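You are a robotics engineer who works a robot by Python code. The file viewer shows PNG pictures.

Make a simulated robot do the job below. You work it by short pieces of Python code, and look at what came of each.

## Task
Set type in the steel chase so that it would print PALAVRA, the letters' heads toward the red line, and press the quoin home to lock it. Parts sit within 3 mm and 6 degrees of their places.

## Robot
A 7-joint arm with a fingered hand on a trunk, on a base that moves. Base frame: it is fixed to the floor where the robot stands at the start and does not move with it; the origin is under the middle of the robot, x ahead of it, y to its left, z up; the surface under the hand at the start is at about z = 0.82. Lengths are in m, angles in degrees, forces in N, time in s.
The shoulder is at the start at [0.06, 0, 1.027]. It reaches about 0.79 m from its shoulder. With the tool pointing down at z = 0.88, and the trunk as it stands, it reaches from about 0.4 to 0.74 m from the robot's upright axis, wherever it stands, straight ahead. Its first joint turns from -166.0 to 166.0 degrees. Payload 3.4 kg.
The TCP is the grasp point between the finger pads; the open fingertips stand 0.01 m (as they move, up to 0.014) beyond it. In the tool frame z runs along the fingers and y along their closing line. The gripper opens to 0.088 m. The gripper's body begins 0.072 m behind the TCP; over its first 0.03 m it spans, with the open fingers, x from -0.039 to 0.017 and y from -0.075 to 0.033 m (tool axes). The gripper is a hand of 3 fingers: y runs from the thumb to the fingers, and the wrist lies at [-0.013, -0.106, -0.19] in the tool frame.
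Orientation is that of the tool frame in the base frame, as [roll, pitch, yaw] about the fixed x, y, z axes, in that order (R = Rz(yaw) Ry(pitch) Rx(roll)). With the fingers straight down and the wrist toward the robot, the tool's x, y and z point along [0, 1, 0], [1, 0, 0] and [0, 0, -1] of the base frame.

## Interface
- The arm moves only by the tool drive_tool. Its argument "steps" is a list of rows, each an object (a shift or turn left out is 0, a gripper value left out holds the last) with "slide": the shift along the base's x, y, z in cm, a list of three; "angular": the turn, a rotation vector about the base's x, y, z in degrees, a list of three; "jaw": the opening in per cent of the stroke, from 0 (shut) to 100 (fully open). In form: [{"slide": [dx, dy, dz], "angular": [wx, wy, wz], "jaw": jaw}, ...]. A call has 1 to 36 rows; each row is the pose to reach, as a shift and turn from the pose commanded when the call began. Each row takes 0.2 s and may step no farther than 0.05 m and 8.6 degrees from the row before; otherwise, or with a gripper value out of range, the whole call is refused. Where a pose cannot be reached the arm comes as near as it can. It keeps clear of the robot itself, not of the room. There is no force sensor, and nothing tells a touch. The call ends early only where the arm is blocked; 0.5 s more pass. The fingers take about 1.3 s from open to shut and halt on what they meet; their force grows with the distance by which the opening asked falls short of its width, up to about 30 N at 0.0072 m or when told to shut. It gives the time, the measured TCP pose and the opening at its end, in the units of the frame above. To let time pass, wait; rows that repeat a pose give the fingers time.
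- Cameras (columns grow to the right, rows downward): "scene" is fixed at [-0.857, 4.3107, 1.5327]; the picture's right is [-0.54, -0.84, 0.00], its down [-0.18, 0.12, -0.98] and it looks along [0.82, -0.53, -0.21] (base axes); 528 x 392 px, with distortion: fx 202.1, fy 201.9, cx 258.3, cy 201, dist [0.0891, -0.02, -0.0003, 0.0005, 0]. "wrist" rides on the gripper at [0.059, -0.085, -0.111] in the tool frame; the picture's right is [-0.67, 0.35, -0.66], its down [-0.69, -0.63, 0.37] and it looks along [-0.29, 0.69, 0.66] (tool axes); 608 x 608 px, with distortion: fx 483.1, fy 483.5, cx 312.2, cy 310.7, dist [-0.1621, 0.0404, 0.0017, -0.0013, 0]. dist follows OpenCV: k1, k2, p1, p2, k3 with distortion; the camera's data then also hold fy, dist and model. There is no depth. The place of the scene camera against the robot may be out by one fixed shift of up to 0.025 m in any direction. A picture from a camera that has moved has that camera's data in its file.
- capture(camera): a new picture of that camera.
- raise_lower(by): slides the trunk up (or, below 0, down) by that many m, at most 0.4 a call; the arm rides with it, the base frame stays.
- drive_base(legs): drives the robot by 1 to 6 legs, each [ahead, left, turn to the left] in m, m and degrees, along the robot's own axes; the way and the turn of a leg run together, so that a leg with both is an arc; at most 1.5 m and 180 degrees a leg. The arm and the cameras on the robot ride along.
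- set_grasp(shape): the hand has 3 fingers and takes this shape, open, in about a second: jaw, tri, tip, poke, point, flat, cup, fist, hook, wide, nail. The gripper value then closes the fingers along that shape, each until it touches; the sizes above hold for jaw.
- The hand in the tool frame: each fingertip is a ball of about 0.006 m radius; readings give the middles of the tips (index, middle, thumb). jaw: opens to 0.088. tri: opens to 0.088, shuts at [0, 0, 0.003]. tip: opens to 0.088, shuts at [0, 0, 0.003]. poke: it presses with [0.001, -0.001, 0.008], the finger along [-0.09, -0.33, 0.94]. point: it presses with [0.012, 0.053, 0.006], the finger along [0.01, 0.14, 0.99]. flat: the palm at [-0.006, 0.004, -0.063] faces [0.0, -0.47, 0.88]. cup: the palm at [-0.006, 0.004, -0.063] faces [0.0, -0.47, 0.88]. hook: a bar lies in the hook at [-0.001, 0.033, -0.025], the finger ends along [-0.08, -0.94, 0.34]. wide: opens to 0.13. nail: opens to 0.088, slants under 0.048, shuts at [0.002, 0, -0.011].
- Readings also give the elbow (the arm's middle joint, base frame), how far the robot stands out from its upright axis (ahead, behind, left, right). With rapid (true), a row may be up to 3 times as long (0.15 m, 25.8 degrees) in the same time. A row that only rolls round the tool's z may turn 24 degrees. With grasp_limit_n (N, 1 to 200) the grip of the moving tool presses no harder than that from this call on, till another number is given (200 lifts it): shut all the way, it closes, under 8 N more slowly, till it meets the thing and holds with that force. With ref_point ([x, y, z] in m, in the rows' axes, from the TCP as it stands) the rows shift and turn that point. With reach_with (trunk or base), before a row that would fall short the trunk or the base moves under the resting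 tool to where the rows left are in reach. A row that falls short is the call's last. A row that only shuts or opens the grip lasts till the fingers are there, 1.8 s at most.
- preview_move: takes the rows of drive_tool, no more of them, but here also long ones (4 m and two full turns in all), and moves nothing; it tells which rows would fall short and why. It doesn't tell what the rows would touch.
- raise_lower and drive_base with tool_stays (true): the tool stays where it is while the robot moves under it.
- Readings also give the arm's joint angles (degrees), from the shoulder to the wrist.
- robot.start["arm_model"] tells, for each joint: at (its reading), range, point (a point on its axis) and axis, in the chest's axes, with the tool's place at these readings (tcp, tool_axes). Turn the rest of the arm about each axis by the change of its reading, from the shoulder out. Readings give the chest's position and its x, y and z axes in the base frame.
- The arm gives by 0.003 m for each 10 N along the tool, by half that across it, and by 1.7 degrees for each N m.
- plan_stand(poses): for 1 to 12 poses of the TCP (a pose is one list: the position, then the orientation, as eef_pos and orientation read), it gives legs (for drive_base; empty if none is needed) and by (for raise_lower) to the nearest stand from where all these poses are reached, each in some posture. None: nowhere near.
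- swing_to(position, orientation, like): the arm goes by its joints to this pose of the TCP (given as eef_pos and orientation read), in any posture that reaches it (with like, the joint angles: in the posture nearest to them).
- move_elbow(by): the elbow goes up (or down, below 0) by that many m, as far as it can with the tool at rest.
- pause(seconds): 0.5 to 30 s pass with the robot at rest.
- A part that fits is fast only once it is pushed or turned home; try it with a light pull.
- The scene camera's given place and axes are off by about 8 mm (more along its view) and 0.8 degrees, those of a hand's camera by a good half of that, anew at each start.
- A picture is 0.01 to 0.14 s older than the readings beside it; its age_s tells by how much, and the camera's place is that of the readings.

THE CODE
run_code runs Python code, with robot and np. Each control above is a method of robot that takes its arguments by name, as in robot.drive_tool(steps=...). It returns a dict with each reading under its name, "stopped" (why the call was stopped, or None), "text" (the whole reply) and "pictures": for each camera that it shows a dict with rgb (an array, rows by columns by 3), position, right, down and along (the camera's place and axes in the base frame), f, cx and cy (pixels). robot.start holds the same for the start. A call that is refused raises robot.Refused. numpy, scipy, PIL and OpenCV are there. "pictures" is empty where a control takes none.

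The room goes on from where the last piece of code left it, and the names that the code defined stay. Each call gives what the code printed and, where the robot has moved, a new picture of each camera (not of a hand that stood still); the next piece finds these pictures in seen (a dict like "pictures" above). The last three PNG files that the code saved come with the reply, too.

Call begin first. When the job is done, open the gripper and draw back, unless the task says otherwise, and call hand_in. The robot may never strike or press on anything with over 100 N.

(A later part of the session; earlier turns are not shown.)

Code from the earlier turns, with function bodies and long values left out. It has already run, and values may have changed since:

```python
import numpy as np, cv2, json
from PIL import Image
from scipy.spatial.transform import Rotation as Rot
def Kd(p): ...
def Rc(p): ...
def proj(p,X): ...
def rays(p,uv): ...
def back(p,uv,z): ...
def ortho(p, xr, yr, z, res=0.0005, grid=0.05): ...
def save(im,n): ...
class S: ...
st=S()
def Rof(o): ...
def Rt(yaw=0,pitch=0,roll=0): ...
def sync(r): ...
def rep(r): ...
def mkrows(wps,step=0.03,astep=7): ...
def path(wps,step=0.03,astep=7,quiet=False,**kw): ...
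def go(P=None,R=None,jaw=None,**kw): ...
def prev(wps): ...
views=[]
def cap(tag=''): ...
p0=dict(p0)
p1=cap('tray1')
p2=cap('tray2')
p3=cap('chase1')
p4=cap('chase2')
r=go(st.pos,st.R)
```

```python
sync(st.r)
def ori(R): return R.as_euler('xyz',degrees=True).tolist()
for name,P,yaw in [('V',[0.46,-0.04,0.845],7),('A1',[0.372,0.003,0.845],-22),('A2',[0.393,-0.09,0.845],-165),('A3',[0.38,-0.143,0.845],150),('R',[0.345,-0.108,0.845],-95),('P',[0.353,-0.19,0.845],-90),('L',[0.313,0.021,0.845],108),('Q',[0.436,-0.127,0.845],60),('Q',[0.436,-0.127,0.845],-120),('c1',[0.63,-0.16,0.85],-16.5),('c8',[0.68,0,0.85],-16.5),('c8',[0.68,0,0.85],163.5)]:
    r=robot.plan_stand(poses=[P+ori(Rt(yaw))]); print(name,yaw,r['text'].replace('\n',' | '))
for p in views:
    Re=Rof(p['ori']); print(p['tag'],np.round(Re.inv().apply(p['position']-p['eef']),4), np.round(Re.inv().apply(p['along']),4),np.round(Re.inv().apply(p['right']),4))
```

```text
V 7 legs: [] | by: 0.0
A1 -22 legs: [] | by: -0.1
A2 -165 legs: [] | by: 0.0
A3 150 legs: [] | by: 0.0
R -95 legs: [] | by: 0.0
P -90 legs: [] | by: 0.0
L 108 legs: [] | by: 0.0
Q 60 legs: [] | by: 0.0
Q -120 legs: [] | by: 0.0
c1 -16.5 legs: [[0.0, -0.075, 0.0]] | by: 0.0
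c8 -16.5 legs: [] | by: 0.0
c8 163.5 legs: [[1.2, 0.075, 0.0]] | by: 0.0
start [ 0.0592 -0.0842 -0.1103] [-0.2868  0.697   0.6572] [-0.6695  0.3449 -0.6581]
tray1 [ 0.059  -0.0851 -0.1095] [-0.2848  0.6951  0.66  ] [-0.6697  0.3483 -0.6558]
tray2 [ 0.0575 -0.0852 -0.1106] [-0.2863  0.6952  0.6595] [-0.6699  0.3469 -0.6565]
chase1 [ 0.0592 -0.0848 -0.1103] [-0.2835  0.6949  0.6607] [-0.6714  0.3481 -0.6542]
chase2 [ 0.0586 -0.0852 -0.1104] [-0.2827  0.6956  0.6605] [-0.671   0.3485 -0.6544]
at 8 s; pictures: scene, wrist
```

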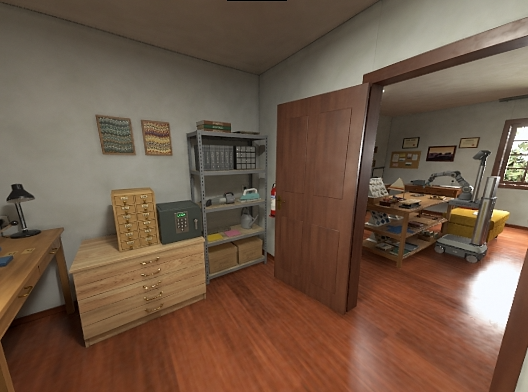

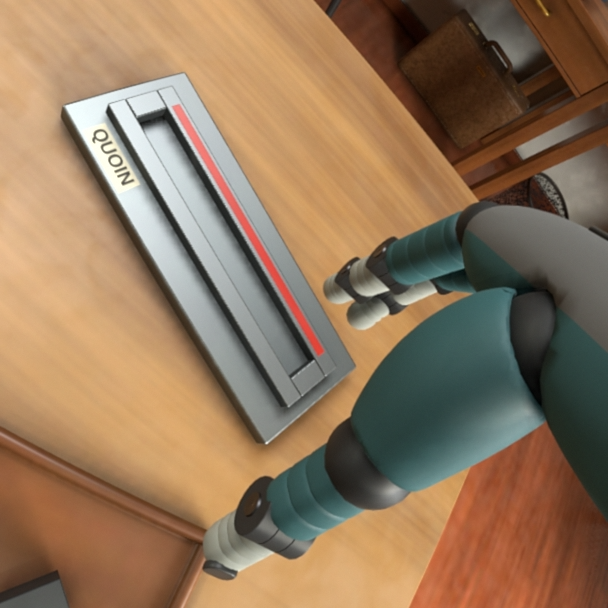

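```python
def path(wps,step=0.03,astep=7,quiet=False,**kw):
    rows,p,R=mkrows(wps,step,astep)
    assert len(rows)<=36,len(rows)
    r=robot.drive_tool(steps=rows,**kw); st.r=r
    err=np.array(r['eef_pos'])-p; aerr=np.degrees((Rof(r['orientation'])*R.inv()).as_rotvec())
    short=[k for k in r if 'reach' in k]
    if r['stopped'] or short:
        print('STOPPED/SHORT',r['text']); sync(r); st.ok=False
    else: st.pos=p; st.R=R; st.ok=True
    if not quiet: rep(r); print('   err mm',np.round(err*1000,1),'deg',np.round(aerr,2))
    return r
def reach(wps):
    rows,p,R=mkrows(wps,0.2,45); r=robot.preview_move(steps=rows); return r['text'].startswith('every row'), r['text']
for P,R,tag in [([0.62,-0.10,0.93],Rt(-16,0),'chase3'),([0.60,-0.03,0.95],Rt(45,10),'chase4'),([0.58,-0.10,0.95],Rt(-60,10),'chase5'),([0.42,-0.15,0.97],Rt(-60,20),'tray3'),([0.38,-0.12,0.97],Rt(-110,15),'tray4')]:
    ok,t=reach([(P,R)])
    if not ok: print(tag,t); continue
    go(P,R); cap(tag)
def sheet(ps,n='sheet.png',cols=3):
    ims=[p['rgb'] if isinstance(p,dict) else p for p in ps]
    while len(ims)%cols: ims.append(np.zeros_like(ims[0]))
    save(np.vstack([np.hstack(ims[i:i+cols]) for i in range(0,len(ims),cols)]),n)
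sheet(views[5:])
```

```text
t 9.4 pos [0.6196, -0.1006, 0.9319] ori [-179.8, -0.4, 74.2] w 0.0877 stopped None q [-13.6, 36.6, -33.7, 83.7, 31.0, 29.9, -14.3]
   err mm [-0.4 -0.6  1.9] deg [0.44 0.08 0.2 ]
t 11.8 pos [0.5973, -0.0303, 0.9498] ori [-170.1, 0.0, 134.7] w 0.0877 stopped None q [3.6, 40.7, -11.4, 64.9, 33.8, 62.9, -68.5]
   err mm [-2.7 -0.3 -0.2] deg [ 0.07 -0.07 -0.3 ]
t 15.2 pos [0.5787, -0.1004, 0.9491] ori [-169.9, -0.3, 29.7] w 0.0877 stopped None q [-28.8, 43.7, -54.0, 77.2, 17.1, 54.9, 42.4]
   err mm [-1.3 -0.4 -0.9] deg [ 0.24 -0.21 -0.3 ]
t 17.0 pos [0.4172, -0.1491, 0.9693] ori [-160.4, -0.1, 29.9] w 0.0877 stopped None q [-43.7, 12.6, -70.3, 109.9, 2.6, 51.5, 34.2]
   err mm [-2.8  0.9 -0.7] deg [-0.3  -0.29 -0.1 ]
t 19.0 pos [0.3779, -0.1202, 0.9714] ori [-165.0, -0.1, -20.1] w 0.0877 stopped None q [-70.7, 25.0, -94.3, 115.4, 3.3, 65.2, 85.1]
   err mm [-2.1 -0.2  1.4] deg [-0.03 -0.09 -0.1 ]
at 19 s; pictures: scene, wrist, sheet.png
```

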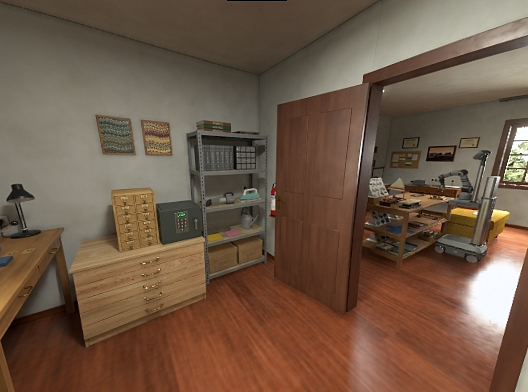

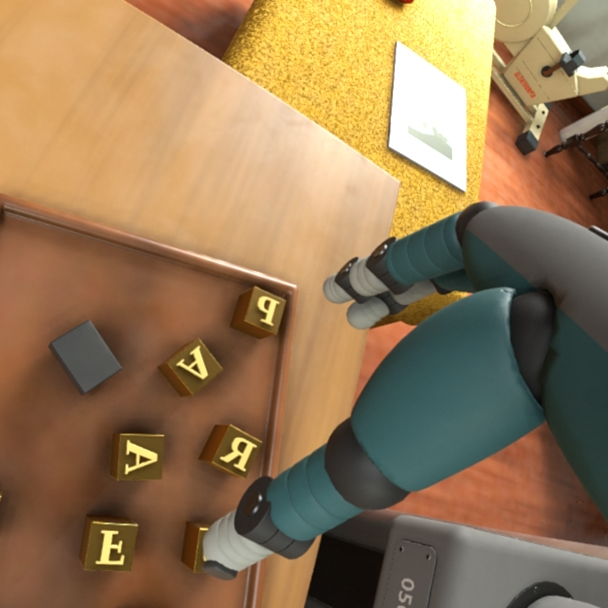

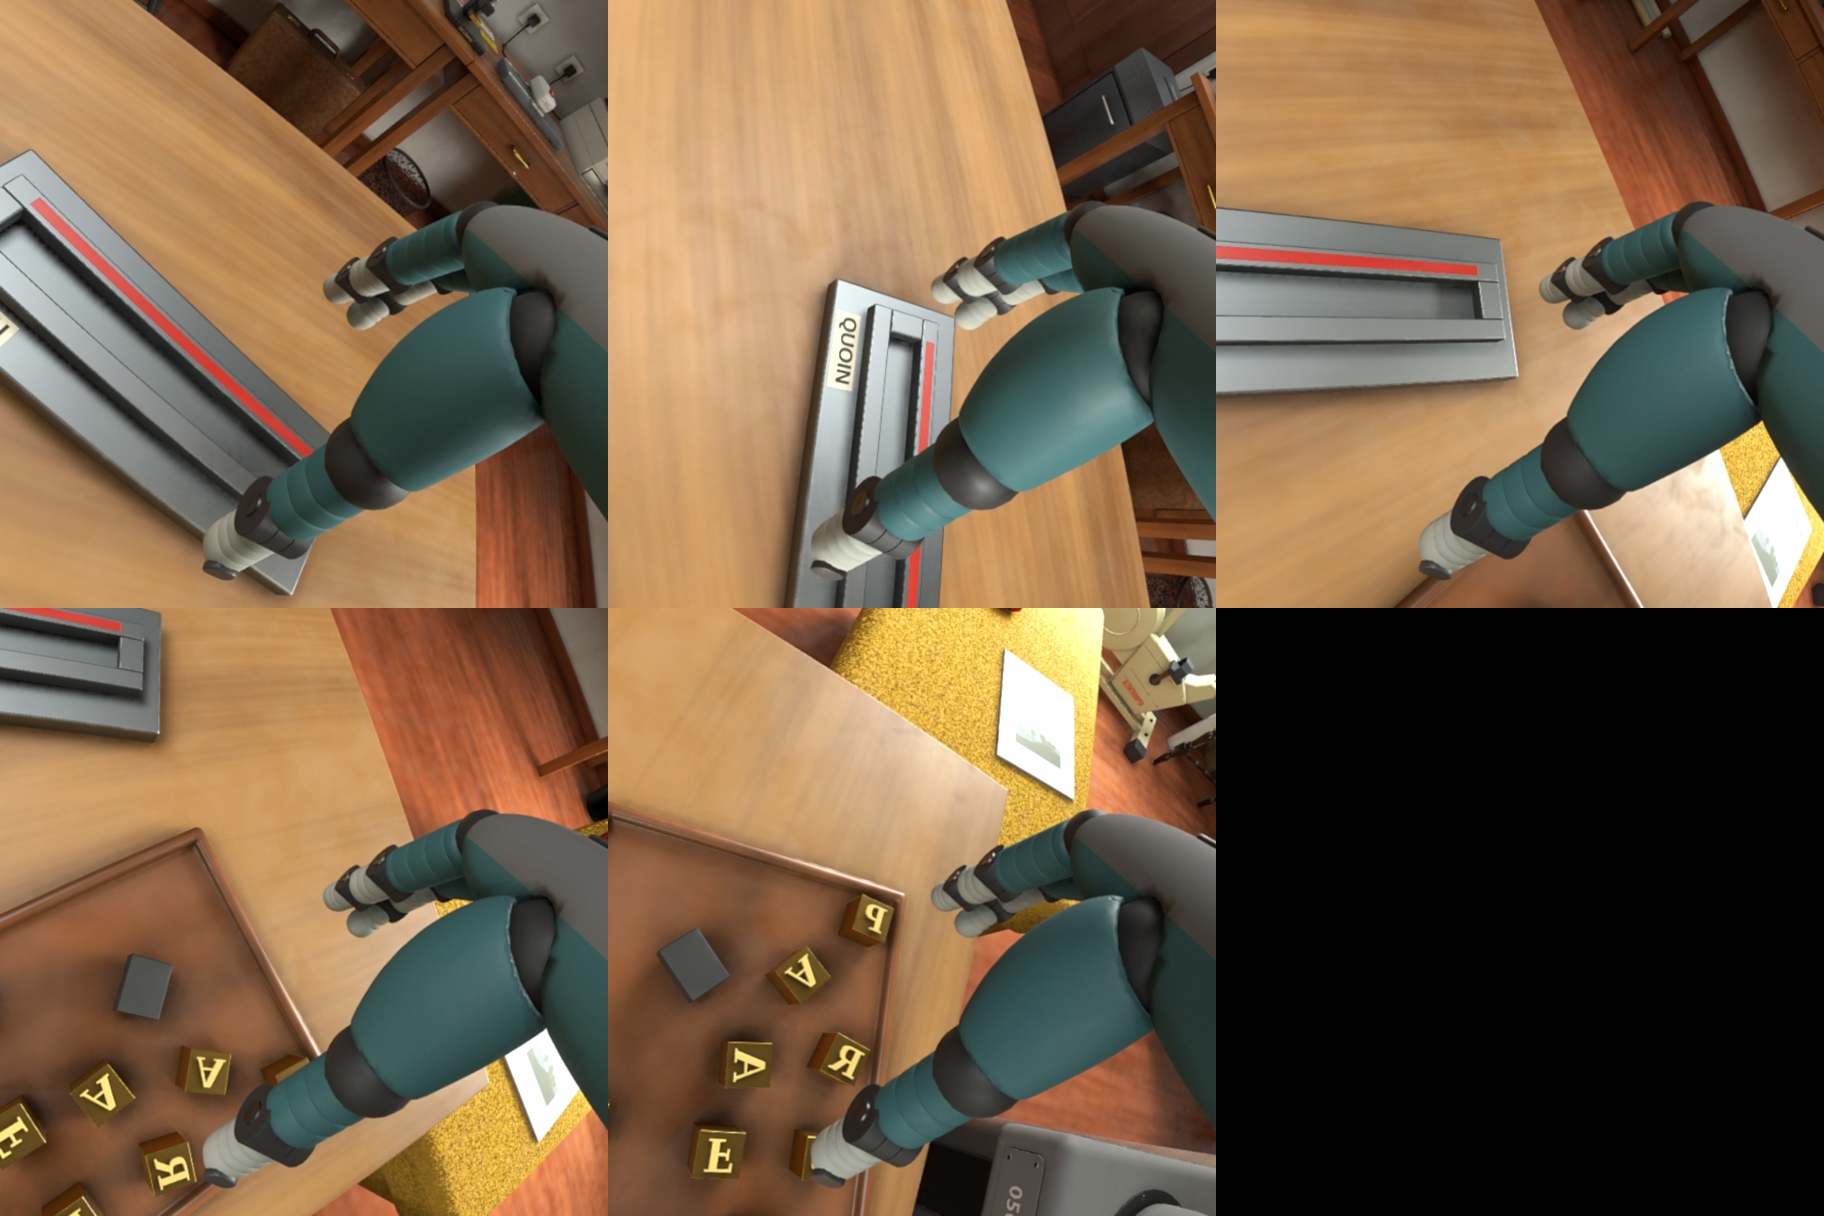

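```python
def look(P,R,tag):
    ok,t=reach([(P,R)])
    if not ok: print(tag,t); return None
    go(P,R); return cap(tag)
n0=len(views)
for P,R,tag in [([0.40,-0.08,0.93],Rt(-90,0),'tray5'),([0.42,-0.08,0.96],Rt(-30,25),'tray6'),([0.45,-0.04,0.96],Rt(50,20),'tray7'),([0.43,0.0,0.96],Rt(100,15),'tray8'),([0.40,0.02,0.93],Rt(108,0),'tray9'),([0.46,-0.06,0.95],Rt(100,0),'tray10')]:
    look(P,R,tag)
sheet(views[n0:])
```

```text
t 20.3 pos [0.3984, -0.0797, 0.9311] ori [179.7, -0.2, -0.2] w 0.0877 stopped None q [-79.7, 35.7, -87.5, 122.0, -1.6, 51.7, 85.3]
   err mm [-1.6  0.3  1.1] deg [-0.3 -0.2 -0.2]
t 22.8 pos [0.4171, -0.0808, 0.9601] ori [-154.9, -0.3, 59.7] w 0.0877 stopped None q [-49.0, 10.7, -67.7, 111.7, 9.4, 52.8, 8.0]
   err mm [-2.9 -0.8  0.1] deg [ 0.31 -0.06 -0.3 ]
t 25.9 pos [0.4491, -0.0393, 0.9609] ori [-160.1, 0.0, 140.0] w 0.0877 stopped None q [-26.4, 15.6, -43.0, 103.0, 30.0, 61.4, -78.5]
   err mm [-0.9  0.7  0.9] deg [ 0.08 -0.06 -0.  ]
t 28.1 pos [0.4281, -0.0005, 0.9596] ori [-165.2, -0.3, -169.9] w 0.0877 stopped None q [-23.4, 17.2, -35.8, 100.4, 31.3, 77.0, -122.2]
   err mm [-1.9 -0.5 -0.4] deg [0.14 0.33 0.1 ]
t 29.3 pos [0.3987, 0.0183, 0.9305] ori [179.9, -0.1, -162.2] w 0.0877 stopped None q [-16.3, 20.7, -32.2, 105.7, 41.1, 83.6, -138.8]
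   err mm [-1.3 -1.7  0.5] deg [ 0.06  0.13 -0.2 ]
t 30.6 pos [0.4583, -0.0589, 0.9505] ori [179.6, -0.1, -170.0] w 0.0877 stopped None q [-2.8, 34.5, -33.0, 82.9, 45.8, 95.2, -136.6]
   err mm [-1.7  1.1  0.5] deg [ 0.38  0.17 -0.  ]
at 31 s; pictures: scene, wrist, sheet.png
```

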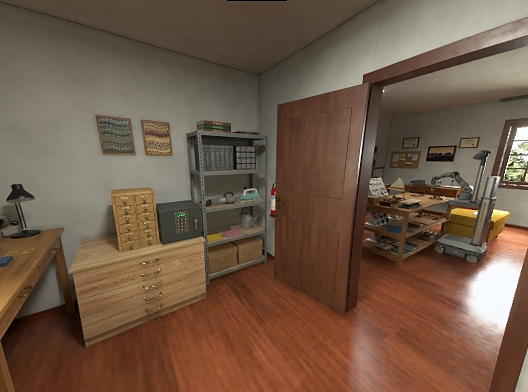

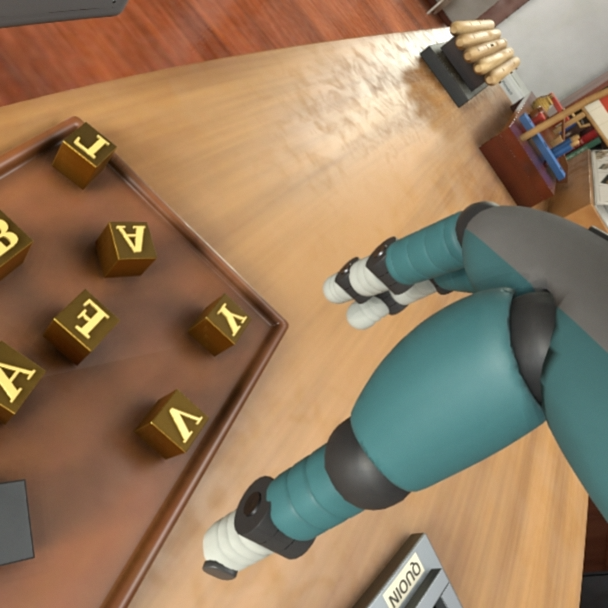

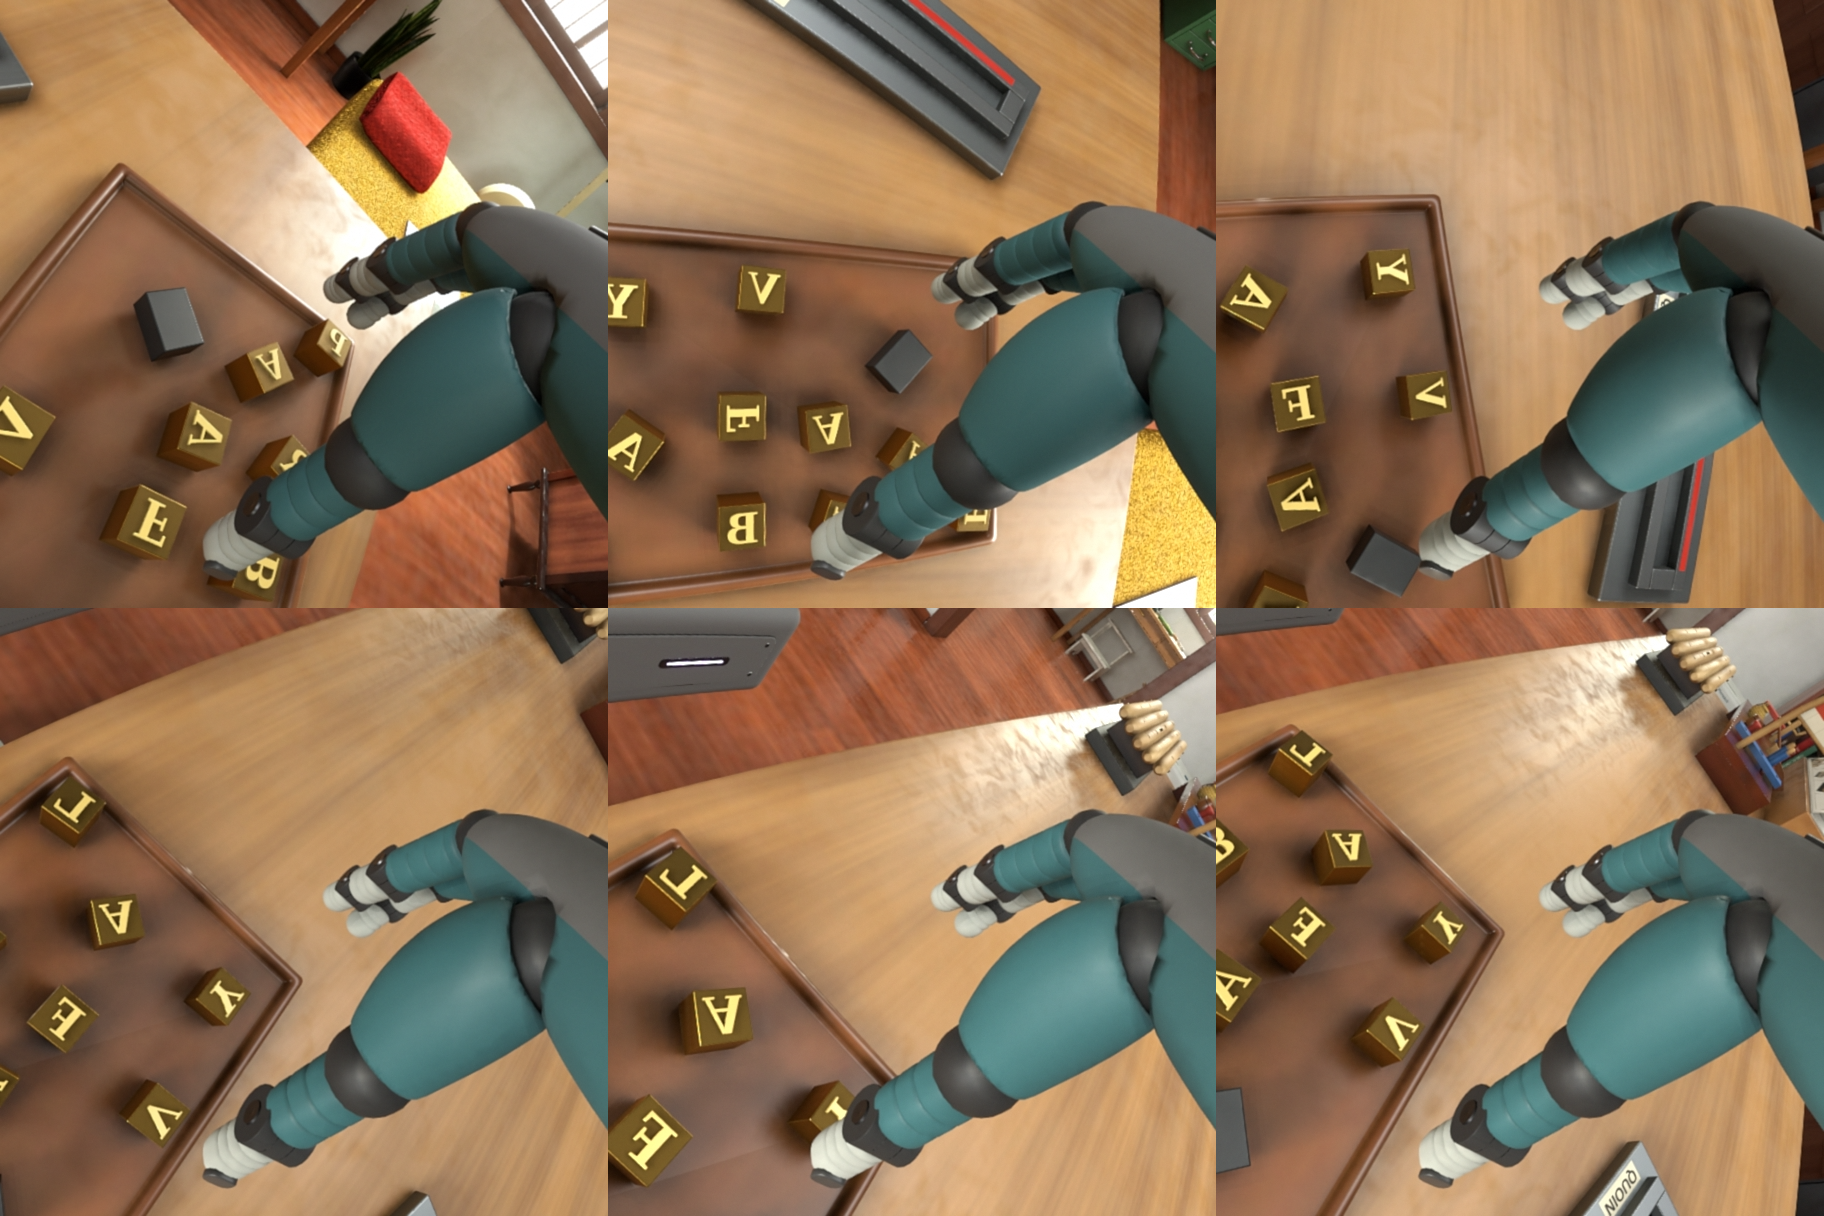

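```python
pcs={'V':[0.460,-0.041],'Y':[0.438,0.023],'E':[0.394,-0.045],'A1':[0.372,0.003],'A2':[0.395,-0.090],'A3':[0.382,-0.143],'R':[0.345,-0.108],'P':[0.353,-0.188],'B':[0.340,-0.055],'L':[0.313,0.021]}
def patch(p,c,z,half=0.022,res=0.0002,yaw=0):
    n=int(round(2*half/res)); a=(np.arange(n)-(n-1)/2)*res
    U,V=np.meshgrid(-a,-a,indexing='ij'); cs,sn=np.cos(np.radians(yaw)),np.sin(np.radians(yaw))
    X=c[0]+cs*U-sn*V; Y=c[1]+sn*U+cs*V
    uv=proj(p,np.c_[X.ravel(),Y.ravel(),np.full(X.size,z)]).reshape(n,n,2).astype(np.float32)
    return cv2.remap(p['rgb'],uv[...,0],uv[...,1],cv2.INTER_CUBIC),X,Y,uv
tv=[i for i,p in enumerate(views) if p['tag'].startswith('tray') or p['tag']=='start']
rowsim=[]
for k,c in pcs.items():
    rowsim.append(np.hstack([cv2.resize(patch(views[i],c,0.845)[0],(150,150),interpolation=cv2.INTER_AREA) for i in tv]))
print(tv)
save(np.vstack(rowsim),'sheet.png')
```

```text
[0, 1, 2, 8, 9, 10, 11, 12, 13, 14, 15]
at 31 s; pictures: sheet.png
```

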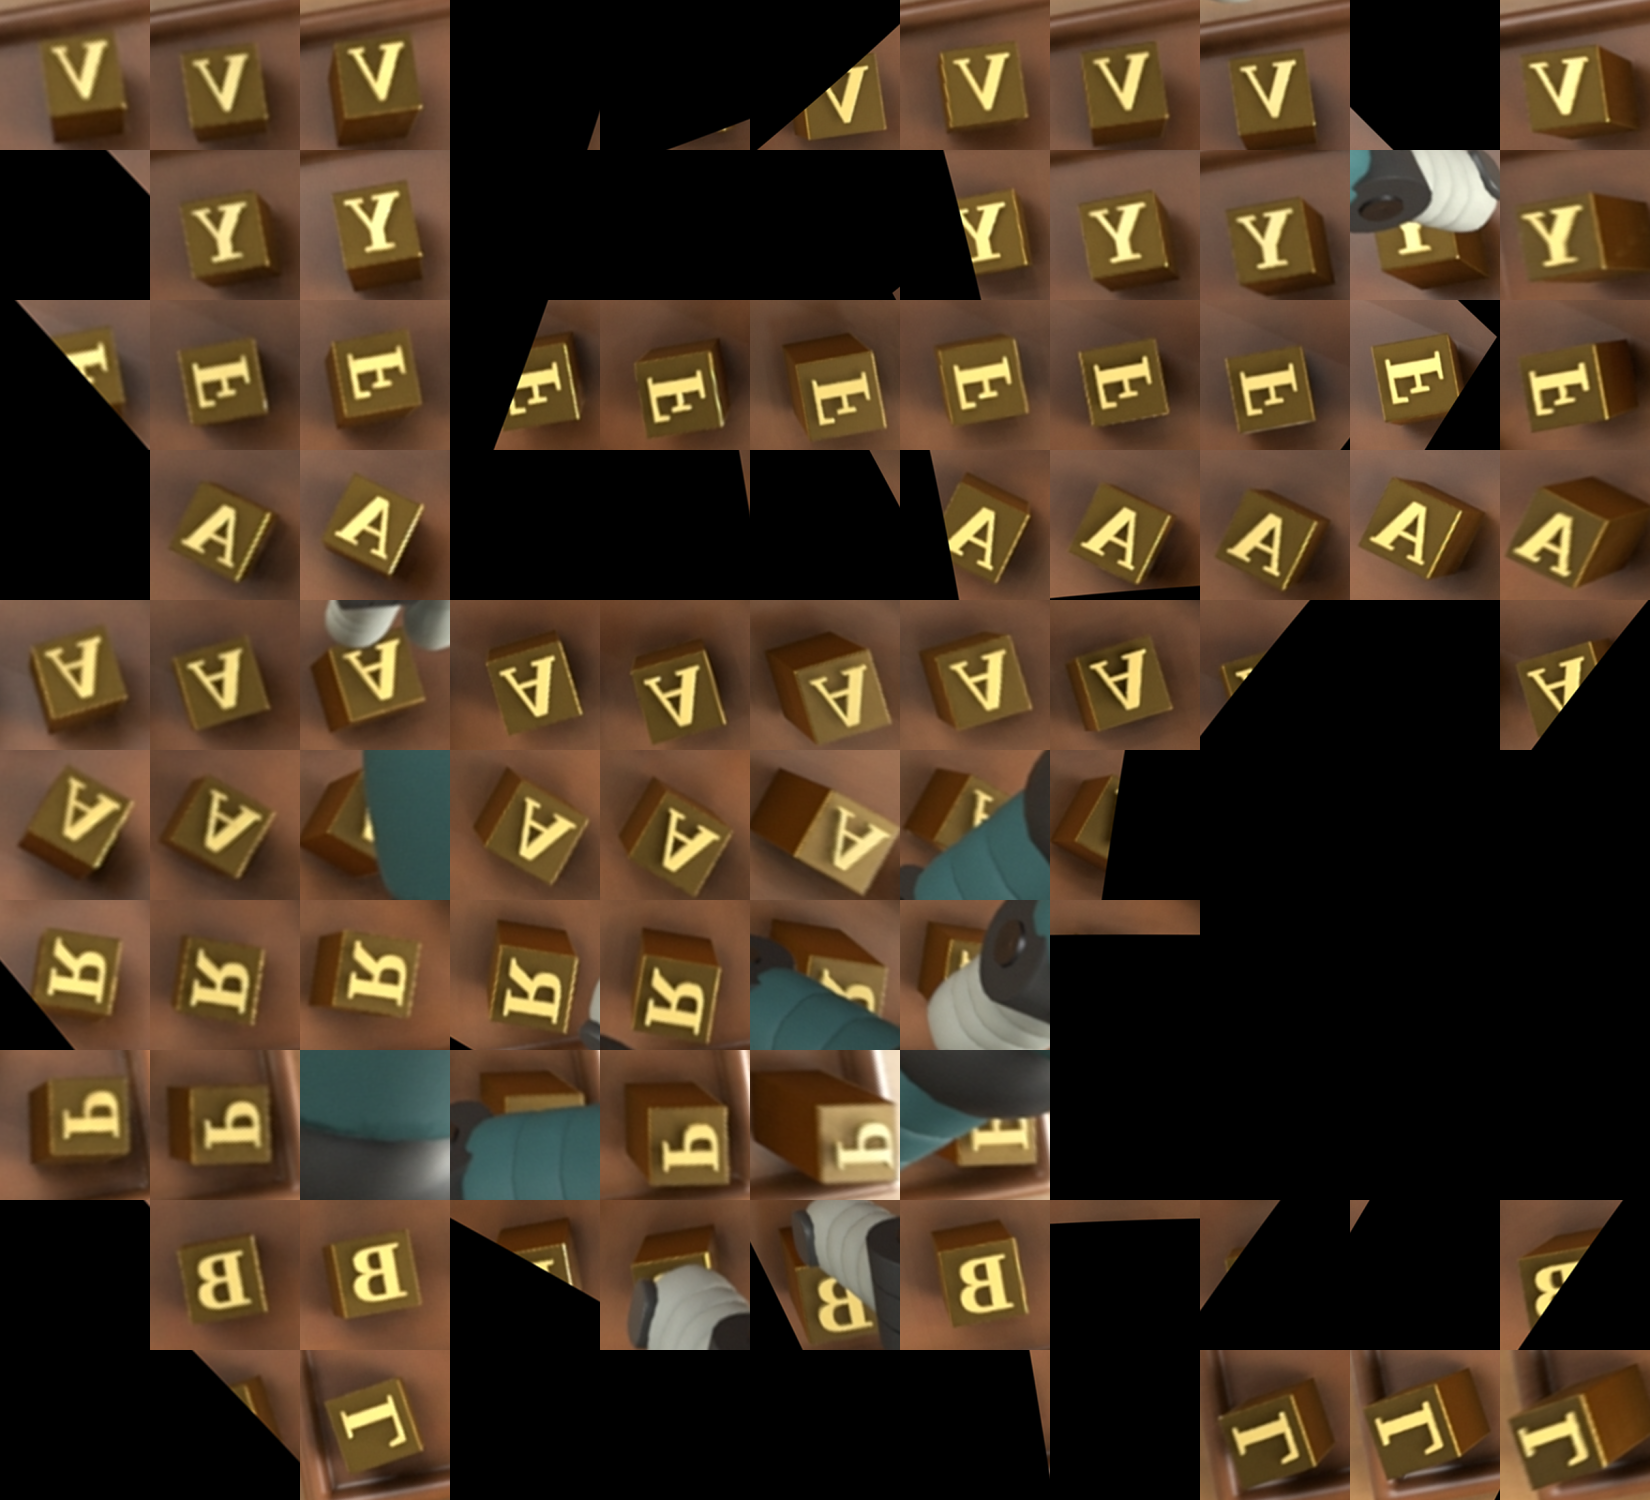

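```python
from scipy import ndimage as ndi
from scipy.optimize import least_squares
good={'V':[0,1,2,11,12,13,15],'Y':[1,2,12,13,15],'E':[1,2,9,10,11,12,13,14,15],'A1':[1,2,12,13,14,15],'A2':[0,1,8,9,10,11,12],'A3':[0,1,8,9,10],'R':[0,1,2,8,9],'P':[0,1,9],'B':[1,2,11],'L':[2,13,14,15]}
def glyph(p,c,z):
    im,X,Y,uv=patch(p,c,z); g=im[...,1].astype(float)
    hi=np.percentile(g,98.5); 
    m=g>hi*0.85; lab,n=ndi.label(m); 
    sz=ndi.sum(m,lab,range(1,n+1)); m=lab==(1+np.argmax(sz))
    ring=ndi.binary_dilation(m,iterations=10)&~ndi.binary_dilation(m,iterations=6); lo=np.median(g[ring])
    m2=g>(hi+lo)/2; lab,n=ndi.label(m2); l=np.bincount(lab[m]).argmax(); m2=lab==l
    return np.array([X[m2].mean(),Y[m2].mean(),z]),m2,im
obs=[]; ims=[]
for k,vs in good.items():
    for i in vs:
        c,m,im=glyph(views[i],pcs[k],0.845); obs.append((k,i,proj(views[i],c)[0])); im=im.copy(); im[m]=(255,0,0); ims.append(cv2.resize(im,(150,150)))
sheet(ims,'a.png',10)
def corr(p,x,dv=None):
    q=dict(p); R=Rc(p); t=np.array(x[:3]); w=np.array(x[3:6])
    if dv is not None: t=t+dv[:3]; w=w+dv[3:]
    q['position']=p['position']+t@R
    R2=Rot.from_rotvec(w).as_matrix().T@R
    q['right'],q['down'],q['along']=R2; return q
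names=list(good)
def res(x):
    vs={i:corr(views[i],x) for i in set(o[1] for o in obs)}
    out=[]
    for k,i,uv in obs:
        j=names.index(k); out+=list(proj(vs[i],[x[7+2*j],x[8+2*j],x[6]])[0]-uv)
    return np.array(out)
x0=np.r_[np.zeros(6),0.845,np.ravel([pcs[k] for k in names])]
sol=least_squares(res,x0,x_scale=0.001); x=sol.x
print('t mm',x[:3]*1000,'w deg',np.degrees(x[3:6]),'z',x[6],'rms',sol.fun.std())
for j,k in enumerate(names): print(k,x[7+2*j:9+2*j].round(4))
e=sol.fun.reshape(-1,2)
for i in tv: 
    m=[n for n,o in enumerate(obs) if o[1]==i]; print(i,len(m),e[m].mean(0).round(2),e[m].std(0).round(2))
```

```text
t mm [-0.12636306 -0.74320571 -0.27720642] w deg [-0.7133219  -0.08919472  0.60685293] z 0.8525690364611308 rms 1.16143178173816
V [ 0.4557 -0.0436]
Y [0.4348 0.0199]
E [ 0.3916 -0.0448]
A1 [0.3692 0.0037]
A2 [ 0.392  -0.0901]
A3 [ 0.3796 -0.1431]
R [ 0.3412 -0.1063]
P [ 0.3492 -0.1887]
B [ 0.3377 -0.0548]
L [0.3142 0.0201]
0 5 [-0.72  0.17] [0.48 0.09]
1 9 [ 0.33 -0.76] [0.48 0.18]
2 7 [-0.83  0.19] [0.34 0.37]
8 3 [-0.45  1.95] [0.11 0.37]
9 5 [ 0.19 -1.61] [0.63 0.61]
10 3 [-0.69  0.4 ] [0.28 0.26]
11 4 [0.16 0.6 ] [0.16 0.5 ]
12 5 [1.3  0.78] [0.34 0.27]
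13 5 [1.93 2.18] [0.29 0.39]
14 3 [-2.04 -1.98] [0.3  0.18]
15 5 [-0.34 -1.25] [0.48 0.59]
at 31 s; pictures: a.png
```

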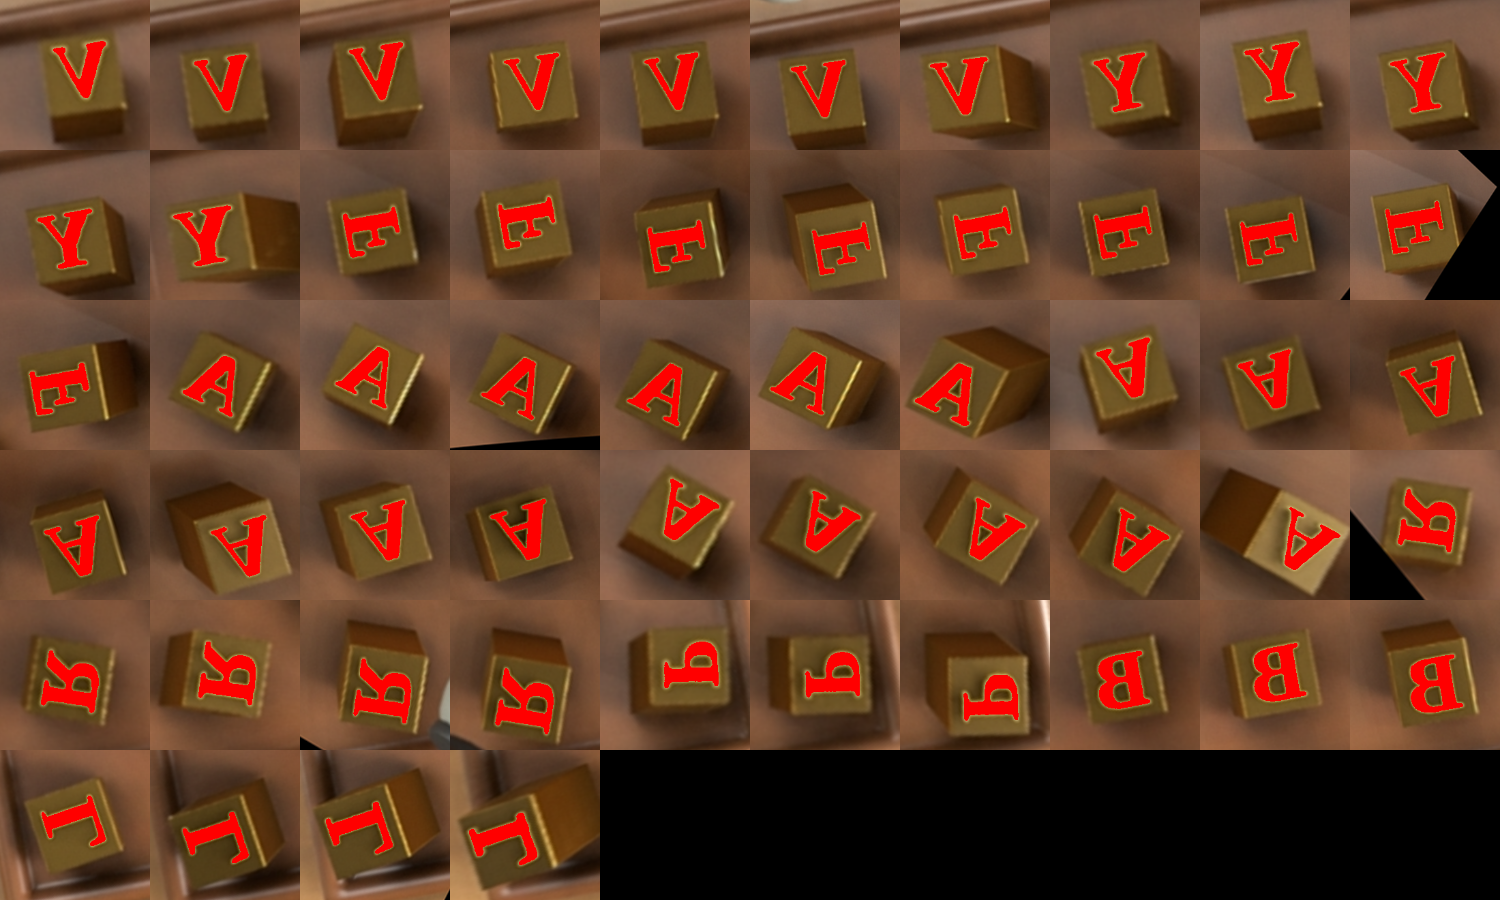

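```python
HE=x[:6].copy()
cv_=[0,1,2,3,4,5,6,7,8,11,12]
def redmask(p):
    im=p['rgb'].astype(float); return im[...,0]-(im[...,1]+im[...,2])/2
def rect(p,c,z,yaw,hu,hv,res=0.0002):
    # u: along heading (image up), v: left
    nu=int(round(2*hu/res)); nv=int(round(2*hv/res))
    U,V=np.meshgrid(-(np.arange(nu)-(nu-1)/2)*res,-(np.arange(nv)-(nv-1)/2)*res,indexing='ij'); cs,sn=np.cos(np.radians(yaw)),np.sin(np.radians(yaw))
    X=c[0]+cs*U-sn*V; Y=c[1]+sn*U+cs*V
    uv=proj(p,np.c_[X.ravel(),Y.ravel(),np.full(X.size,z)]).reshape(nu,nv,2).astype(np.float32)
    return cv2.remap(p['rgb'],uv[...,0],uv[...,1],cv2.INTER_CUBIC),U,V
ims=[rect(corr(views[i],HE),[0.645,-0.08],0.843,-16,0.045,0.13,0.0003)[0] for i in [0,1,3,4,5,6,7,8,11,12]]
sheet(ims,'a.png',2)
```

```text
at 31 s; pictures: a.png
```

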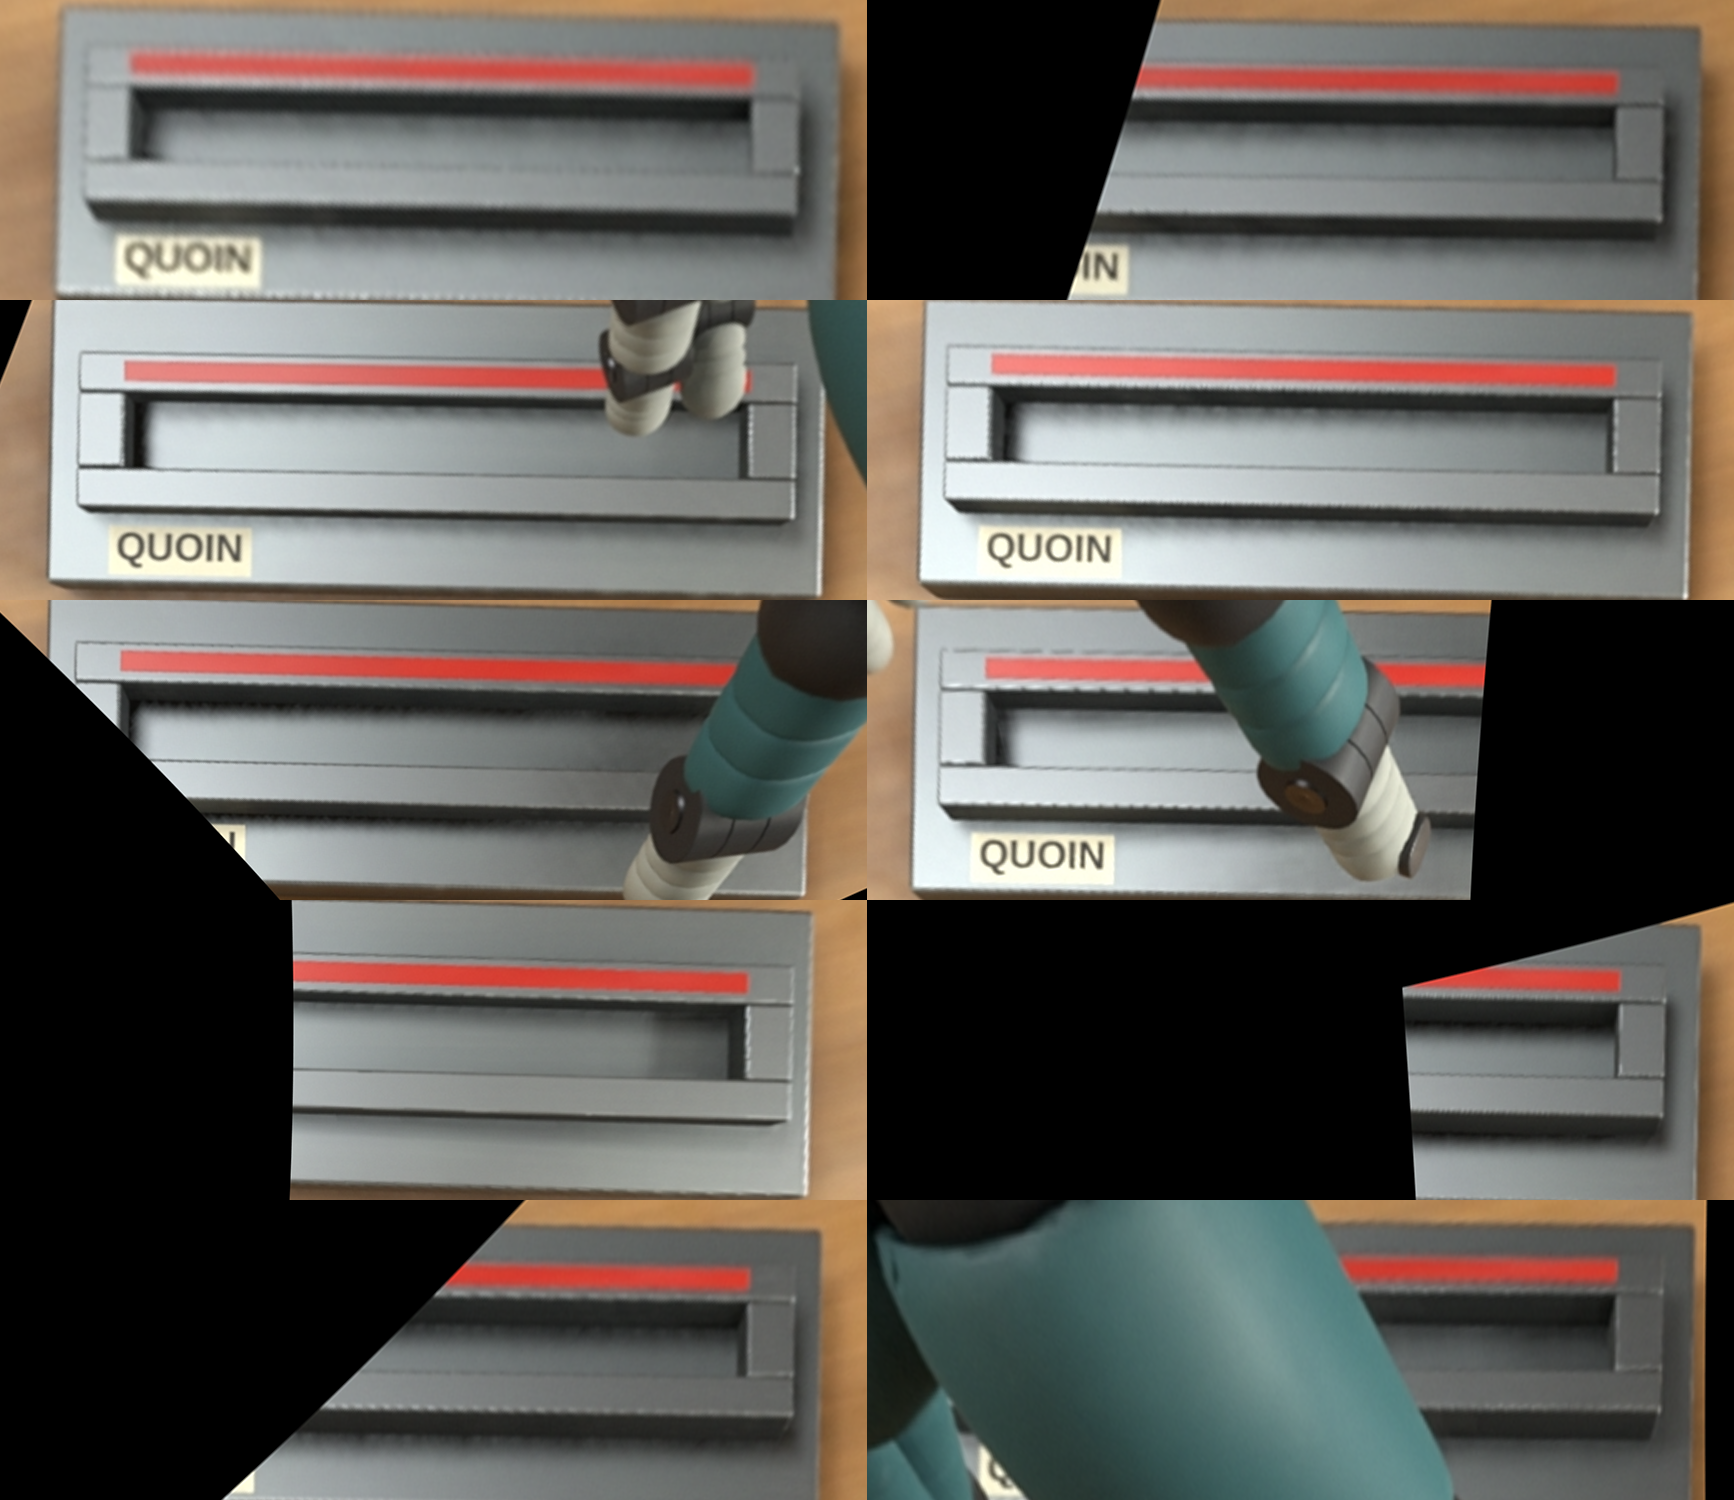

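```python
handmask=np.zeros((608,608),np.uint8)
cv2.fillPoly(handmask,[np.array([[318,285],[335,258],[385,232],[455,208],[485,196],[608,215],[608,530],[540,430],[410,500],[320,545],[300,565],[235,585],[198,570],[200,530],[250,475],[320,440],[350,400],[385,345],[350,335]])],1)
handmask=cv2.dilate(handmask,np.ones((9,9),np.uint8))
def samp(ch,uv): return ndi.map_coordinates(ch,[uv[...,1],uv[...,0]],order=3,mode='nearest',prefilter=False)
def edgepts(p,ch,A,B,n,inside,rng=5,mask=None,thr=6,t0=0.1):
    # ch higher toward 'inside' 3D direction
    A=np.array(A);B=np.array(B); ts=np.linspace(t0,1-t0,n); P=A+np.outer(ts,B-A)
    uv=proj(p,P); tg=proj(p,P+(B-A)*1e-3)-uv; ins=proj(p,P+np.array(inside)*1e-4)-uv; out=[]
    for t,a,d,s_ in zip(ts,uv,tg,ins):
        if not(rng+2<a[0]<605-rng and rng+2<a[1]<605-rng): continue
        if mask is not None and mask[int(a[1]),int(a[0])]: continue
        d=d/np.linalg.norm(d); nn=np.array([-d[1],d[0]]); 
        if nn@s_<0: nn=-nn
        ss=np.arange(-rng,rng+.01,0.1); pr=np.mean([samp(ch,a+np.outer(ss,nn)+k*d) for k in(-1,0,1)],0)
        g=np.gradient(pr,0.1); j=np.argmax(g)
        if g[j]<thr or j in(0,len(g)-1): continue
        out.append((t,a+ss[j]*nn,nn))
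    return out
def CH(c,u,v,z):
    a=np.radians(c[2]); return np.array([c[0]+u*np.cos(a)-v*np.sin(a),c[1]+u*np.sin(a)+v*np.cos(a),z])
# params: cx,cy,yaw,ztop,Lred,wred(half), label u0,u1,v0,v1,zplate ; origin = red line centre for now
cp=np.array([*CH([0.645,-0.08,-16],0.0235,-0.0008,0)[:2],-17.1,0.843,0.0935,0.003,-0.0615,-0.0475,0.054,0.097,0.833])
def segs(c):
    z=c[3];L=c[4];w=c[5];u0,u1,v0,v1,zp=c[6:11]; f=lambda u,v,z:CH(c,u,v,z); U=f(1,0,0)-f(0,0,0); V=f(0,1,0)-f(0,0,0)
    return [('r',f(w,-L,z),f(w,L,z),14,-U),('r',f(-w,-L,z),f(-w,L,z),14,U),('r',f(-w,L,z),f(w,L,z),3,-V),('r',f(-w,-L,z),f(w,-L,z),3,V),
            ('l',f(u0,v0,zp),f(u0,v1,zp),4,U),('l',f(u1,v0,zp),f(u1,v1,zp),4,-U),('l',f(u0,v0,zp),f(u1,v0,zp),3,V),('l',f(u0,v1,zp),f(u1,v1,zp),3,-V)]
def chans(p):
    im=p['rgb'].astype(float); return {'r':im[...,0]-(im[...,1]+im[...,2])/2,'l':(im[...,0]+im[...,1])/2-im[...,2]}
DV={i:np.zeros(6) for i in range(len(views))}
def chase_obs(p,cp,rng,mask):
    ch=chans(p); o=[]
    for j,(k,A,B,n,ins) in enumerate(segs(cp)):
        for t,uv,nn in edgepts(p,ch[k],A,B,n,ins,rng,mask,thr=10 if k=='r' else 4,t0=0.3 if n==3 else 0.04): o.append((j,t,uv,nn))
    return o
def chase_res(p,cp,o,sg=None):
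    if not o: return np.zeros(0)
    sg=sg or segs(cp); P=np.array([sg[j][1]+t*(sg[j][2]-sg[j][1]) for j,t,_,_ in o])
    return ((proj(p,P)-np.array([a[2] for a in o]))*np.array([a[3] for a in o])).sum(1)
NV=16
xx=np.r_[x,cp,np.zeros(6*NV)]; ng=len(x)
def unpack(xx): return xx[:ng],xx[ng:ng+11],xx[ng+11:].reshape(-1,6)
for it,rng in enumerate([6,4,3]):
    x,cp,dv=unpack(xx)
    co={i:chase_obs(corr(views[i],x,dv[i]),cp,rng,handmask) for i in range(NV)}
    def res2(xx):
        x,cp,dv=unpack(xx); vs=[corr(views[i],x,dv[i]) for i in range(NV)]; out=[]; sg=segs(cp)
        for k,i,uv in obs:
            j=names.index(k); out.append((proj(vs[i],[x[7+2*j],x[8+2*j],x[6]])[0]-uv)/0.25)
        for i in range(NV): out.append(chase_res(vs[i],cp,co[i],sg)/0.35)
        out.append((dv/np.array([.0005]*3+[.0017]*3)).ravel()); out.append(x[:6]/np.array([.003]*3+[.008]*3))
        return np.concatenate(out)
    sc=np.full(len(xx),0.001); sc[ng+2]=0.1
    sol=least_squares(res2,xx,x_scale=sc,loss='soft_l1',f_scale=2,max_nfev=15); xx=sol.x
x,cp,dv=unpack(xx); cov=np.linalg.inv(sol.jac.T@sol.jac); sd=np.sqrt(np.diag(cov))
np.set_printoptions(suppress=True,precision=4,linewidth=160)
print('t mm',x[:3]*1000,sd[:3]*1000,'w deg',np.degrees(x[3:6]),np.degrees(sd[3:6]),'z',x[6],sd[6]); print(cp,sd[ng:ng+11])
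for i in range(NV):
    r_=chase_res(corr(views[i],x,dv[i]),cp,co[i]); print(i,views[i]['tag'],(dv[i,:3]*1000).round(2),np.degrees(dv[i,3:]).round(2),len(r_),r_.std().round(2) if len(r_) else '')
print(sol.fun[:2*len(obs)].std()*0.25)
```

```text
t mm [ 0.4078  1.8312 -1.0307] [0.5224 0.3118 0.6588] w deg [-0.0632 -0.245   0.4788] [0.0788 0.0738 0.0912] z 0.8520587286339515 0.0008734465467699662
[  0.6665  -0.0858 -16.8764   0.8448   0.0934   0.003   -0.0597  -0.0444   0.0559   0.1004   0.8352] [0.0005 0.0005 0.1149 0.001  0.0002 0.     0.0003 0.0002 0.0001 0.0002 0.001 ]
0 start [-0.04  0.26  0.06] [-0.07 -0.05 -0.04] 48 0.08
1 tray1 [ 0.56  0.1  -0.13] [-0.02  0.09 -0.01] 29 0.07
2 tray2 [-0.24  0.46  0.45] [-0.01 -0.06 -0.03] 27 0.1
3 chase1 [ 0.4  -0.01  0.01] [0.01 0.06 0.04] 37 0.1
4 chase2 [-0.19  0.2  -0.44] [-0.02 -0.04 -0.03] 48 0.13
5 chase3 [-0.1   0.42 -0.43] [-0.   -0.05 -0.08] 32 0.08
6 chase4 [0.17 0.46 0.42] [-0.09  0.07  0.09] 28 0.21
7 chase5 [-0.02 -0.21 -0.07] [ 0.11  0.   -0.07] 23 0.09
8 tray3 [-0.15  0.36 -0.59] [ 0.01 -0.08 -0.04] 9 0.04
9 tray4 [-0.13 -0.56 -0.23] [ 0.22 -0.12 -0.39] 0 
10 tray5 [-0.65 -0.12 -0.07] [-0.02 -0.02  0.1 ] 0 
11 tray6 [-0.22 -0.06  0.41] [-0.06  0.    0.08] 16 0.1
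12 tray7 [ 0.47 -0.04  0.44] [-0.04  0.09  0.23] 14 0.08
13 tray8 [ 0.97  0.26 -0.25] [-0.05  0.12 -0.01] 0 
14 tray9 [-0.51 -1.62 -0.3 ] [ 0.07 -0.04  0.14] 0 
15 tray10 [-0.07 -0.65  0.85] [ 0.03  0.03 -0.04] 11 0.11
0.11071724480795908
at 31 s; pictures: none, as the robot has not moved
```

```python
HE=x[:6].copy(); VS=[corr(views[i],x,dv[i]) for i in range(NV)]
GL={k:x[7+2*j:9+2*j].copy() for j,k in enumerate(names)}; zg=x[6]
# mean nominal mount
T=[];Rs=[]
for p in views:
    Re=Rof(p['ori']); T.append(Re.inv().apply(p['position']-p['eef'])); Rs.append(Re.inv().as_matrix()@Rc(p).T)
T=np.array(T); print(T.mean(0),T.std(0)); Rm=Rot.from_matrix(Rs).mean(); print(np.degrees((Rot.from_matrix(Rs)*Rm.inv()).as_rotvec()).std(0))
nom=dict(views[0]); nom['position']=T.mean(0); nom['right'],nom['down'],nom['along']=Rm.as_matrix().T
TC=corr(nom,HE)   # camera in tool frame
def toolcam(p):
    q=dict(TC); q['rgb']=p['rgb']; return q
def zoom(p,box,k=4):
    x0,y0,x1,y1=box; return cv2.resize(p['rgb'][y0:y1,x0:x1],None,fx=k,fy=k,interpolation=cv2.INTER_CUBIC)
def zp(uv,box,k): return (np.array(uv)-np.array(box[:2])+0.5)*k-0.5
def drawball(im,p,C,r,box,k,col=(255,0,0)):
    d=C-p['position']; d/=np.linalg.norm(d); a=np.cross(d,[0.3,0.5,0.8]); a/=np.linalg.norm(a); b=np.cross(d,a)
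    th=np.linspace(0,2*np.pi,40); uv=zp(proj(p,C+r*(np.outer(np.cos(th),a)+np.outer(np.sin(th),b))),box,k)
    cv2.polylines(im,[np.round(uv*16).astype(np.int32)],True,col,1,cv2.LINE_AA,4)
ims=[]
for box in [(300,250,410,360),(180,490,290,600)]:
    im=zoom(views[5],box,7)
    for f in st.r['fingertips']: drawball(im,TC,np.array(f),0.006,box,7); drawball(im,nom,np.array(f),0.006,box,7,(0,0,255))
    ims.append(im)
sheet(ims,'a.png',2)
# chase profiles
ims=[]
for i in [3,4,7,6]:
    im,U,V=rect(VS[i],CH(cp,-0.017,0,0)[:2],cp[3],cp[2],0.03,0.115,0.000125); im=im.copy()
    for v in np.arange(-0.11,0.111,0.01):
        c=int(round((0.115-v)/0.000125)); cv2.line(im,(c,0),(c,10),(0,255,255),1); cv2.putText(im,'%d'%round(v*1000),(c-12,24),0,0.4,(0,255,255),1)
    for u in np.arange(-0.045,0.011,0.005):
        r_=int(round((0.03-0.017-u)/0.000125)); cv2.line(im,(0,r_),(10,r_),(0,255,255),1); cv2.putText(im,'%d'%round(u*1000),(12,r_+4),0,0.4,(0,255,255),1)
    ims.append(im)
sheet(ims,'b.png',1)
```

```text
[ 0.0588 -0.0844 -0.1102] [0.001  0.0011 0.0007]
[0.0938 0.0863 0.1001]
at 31 s; pictures: a.png, b.png
```

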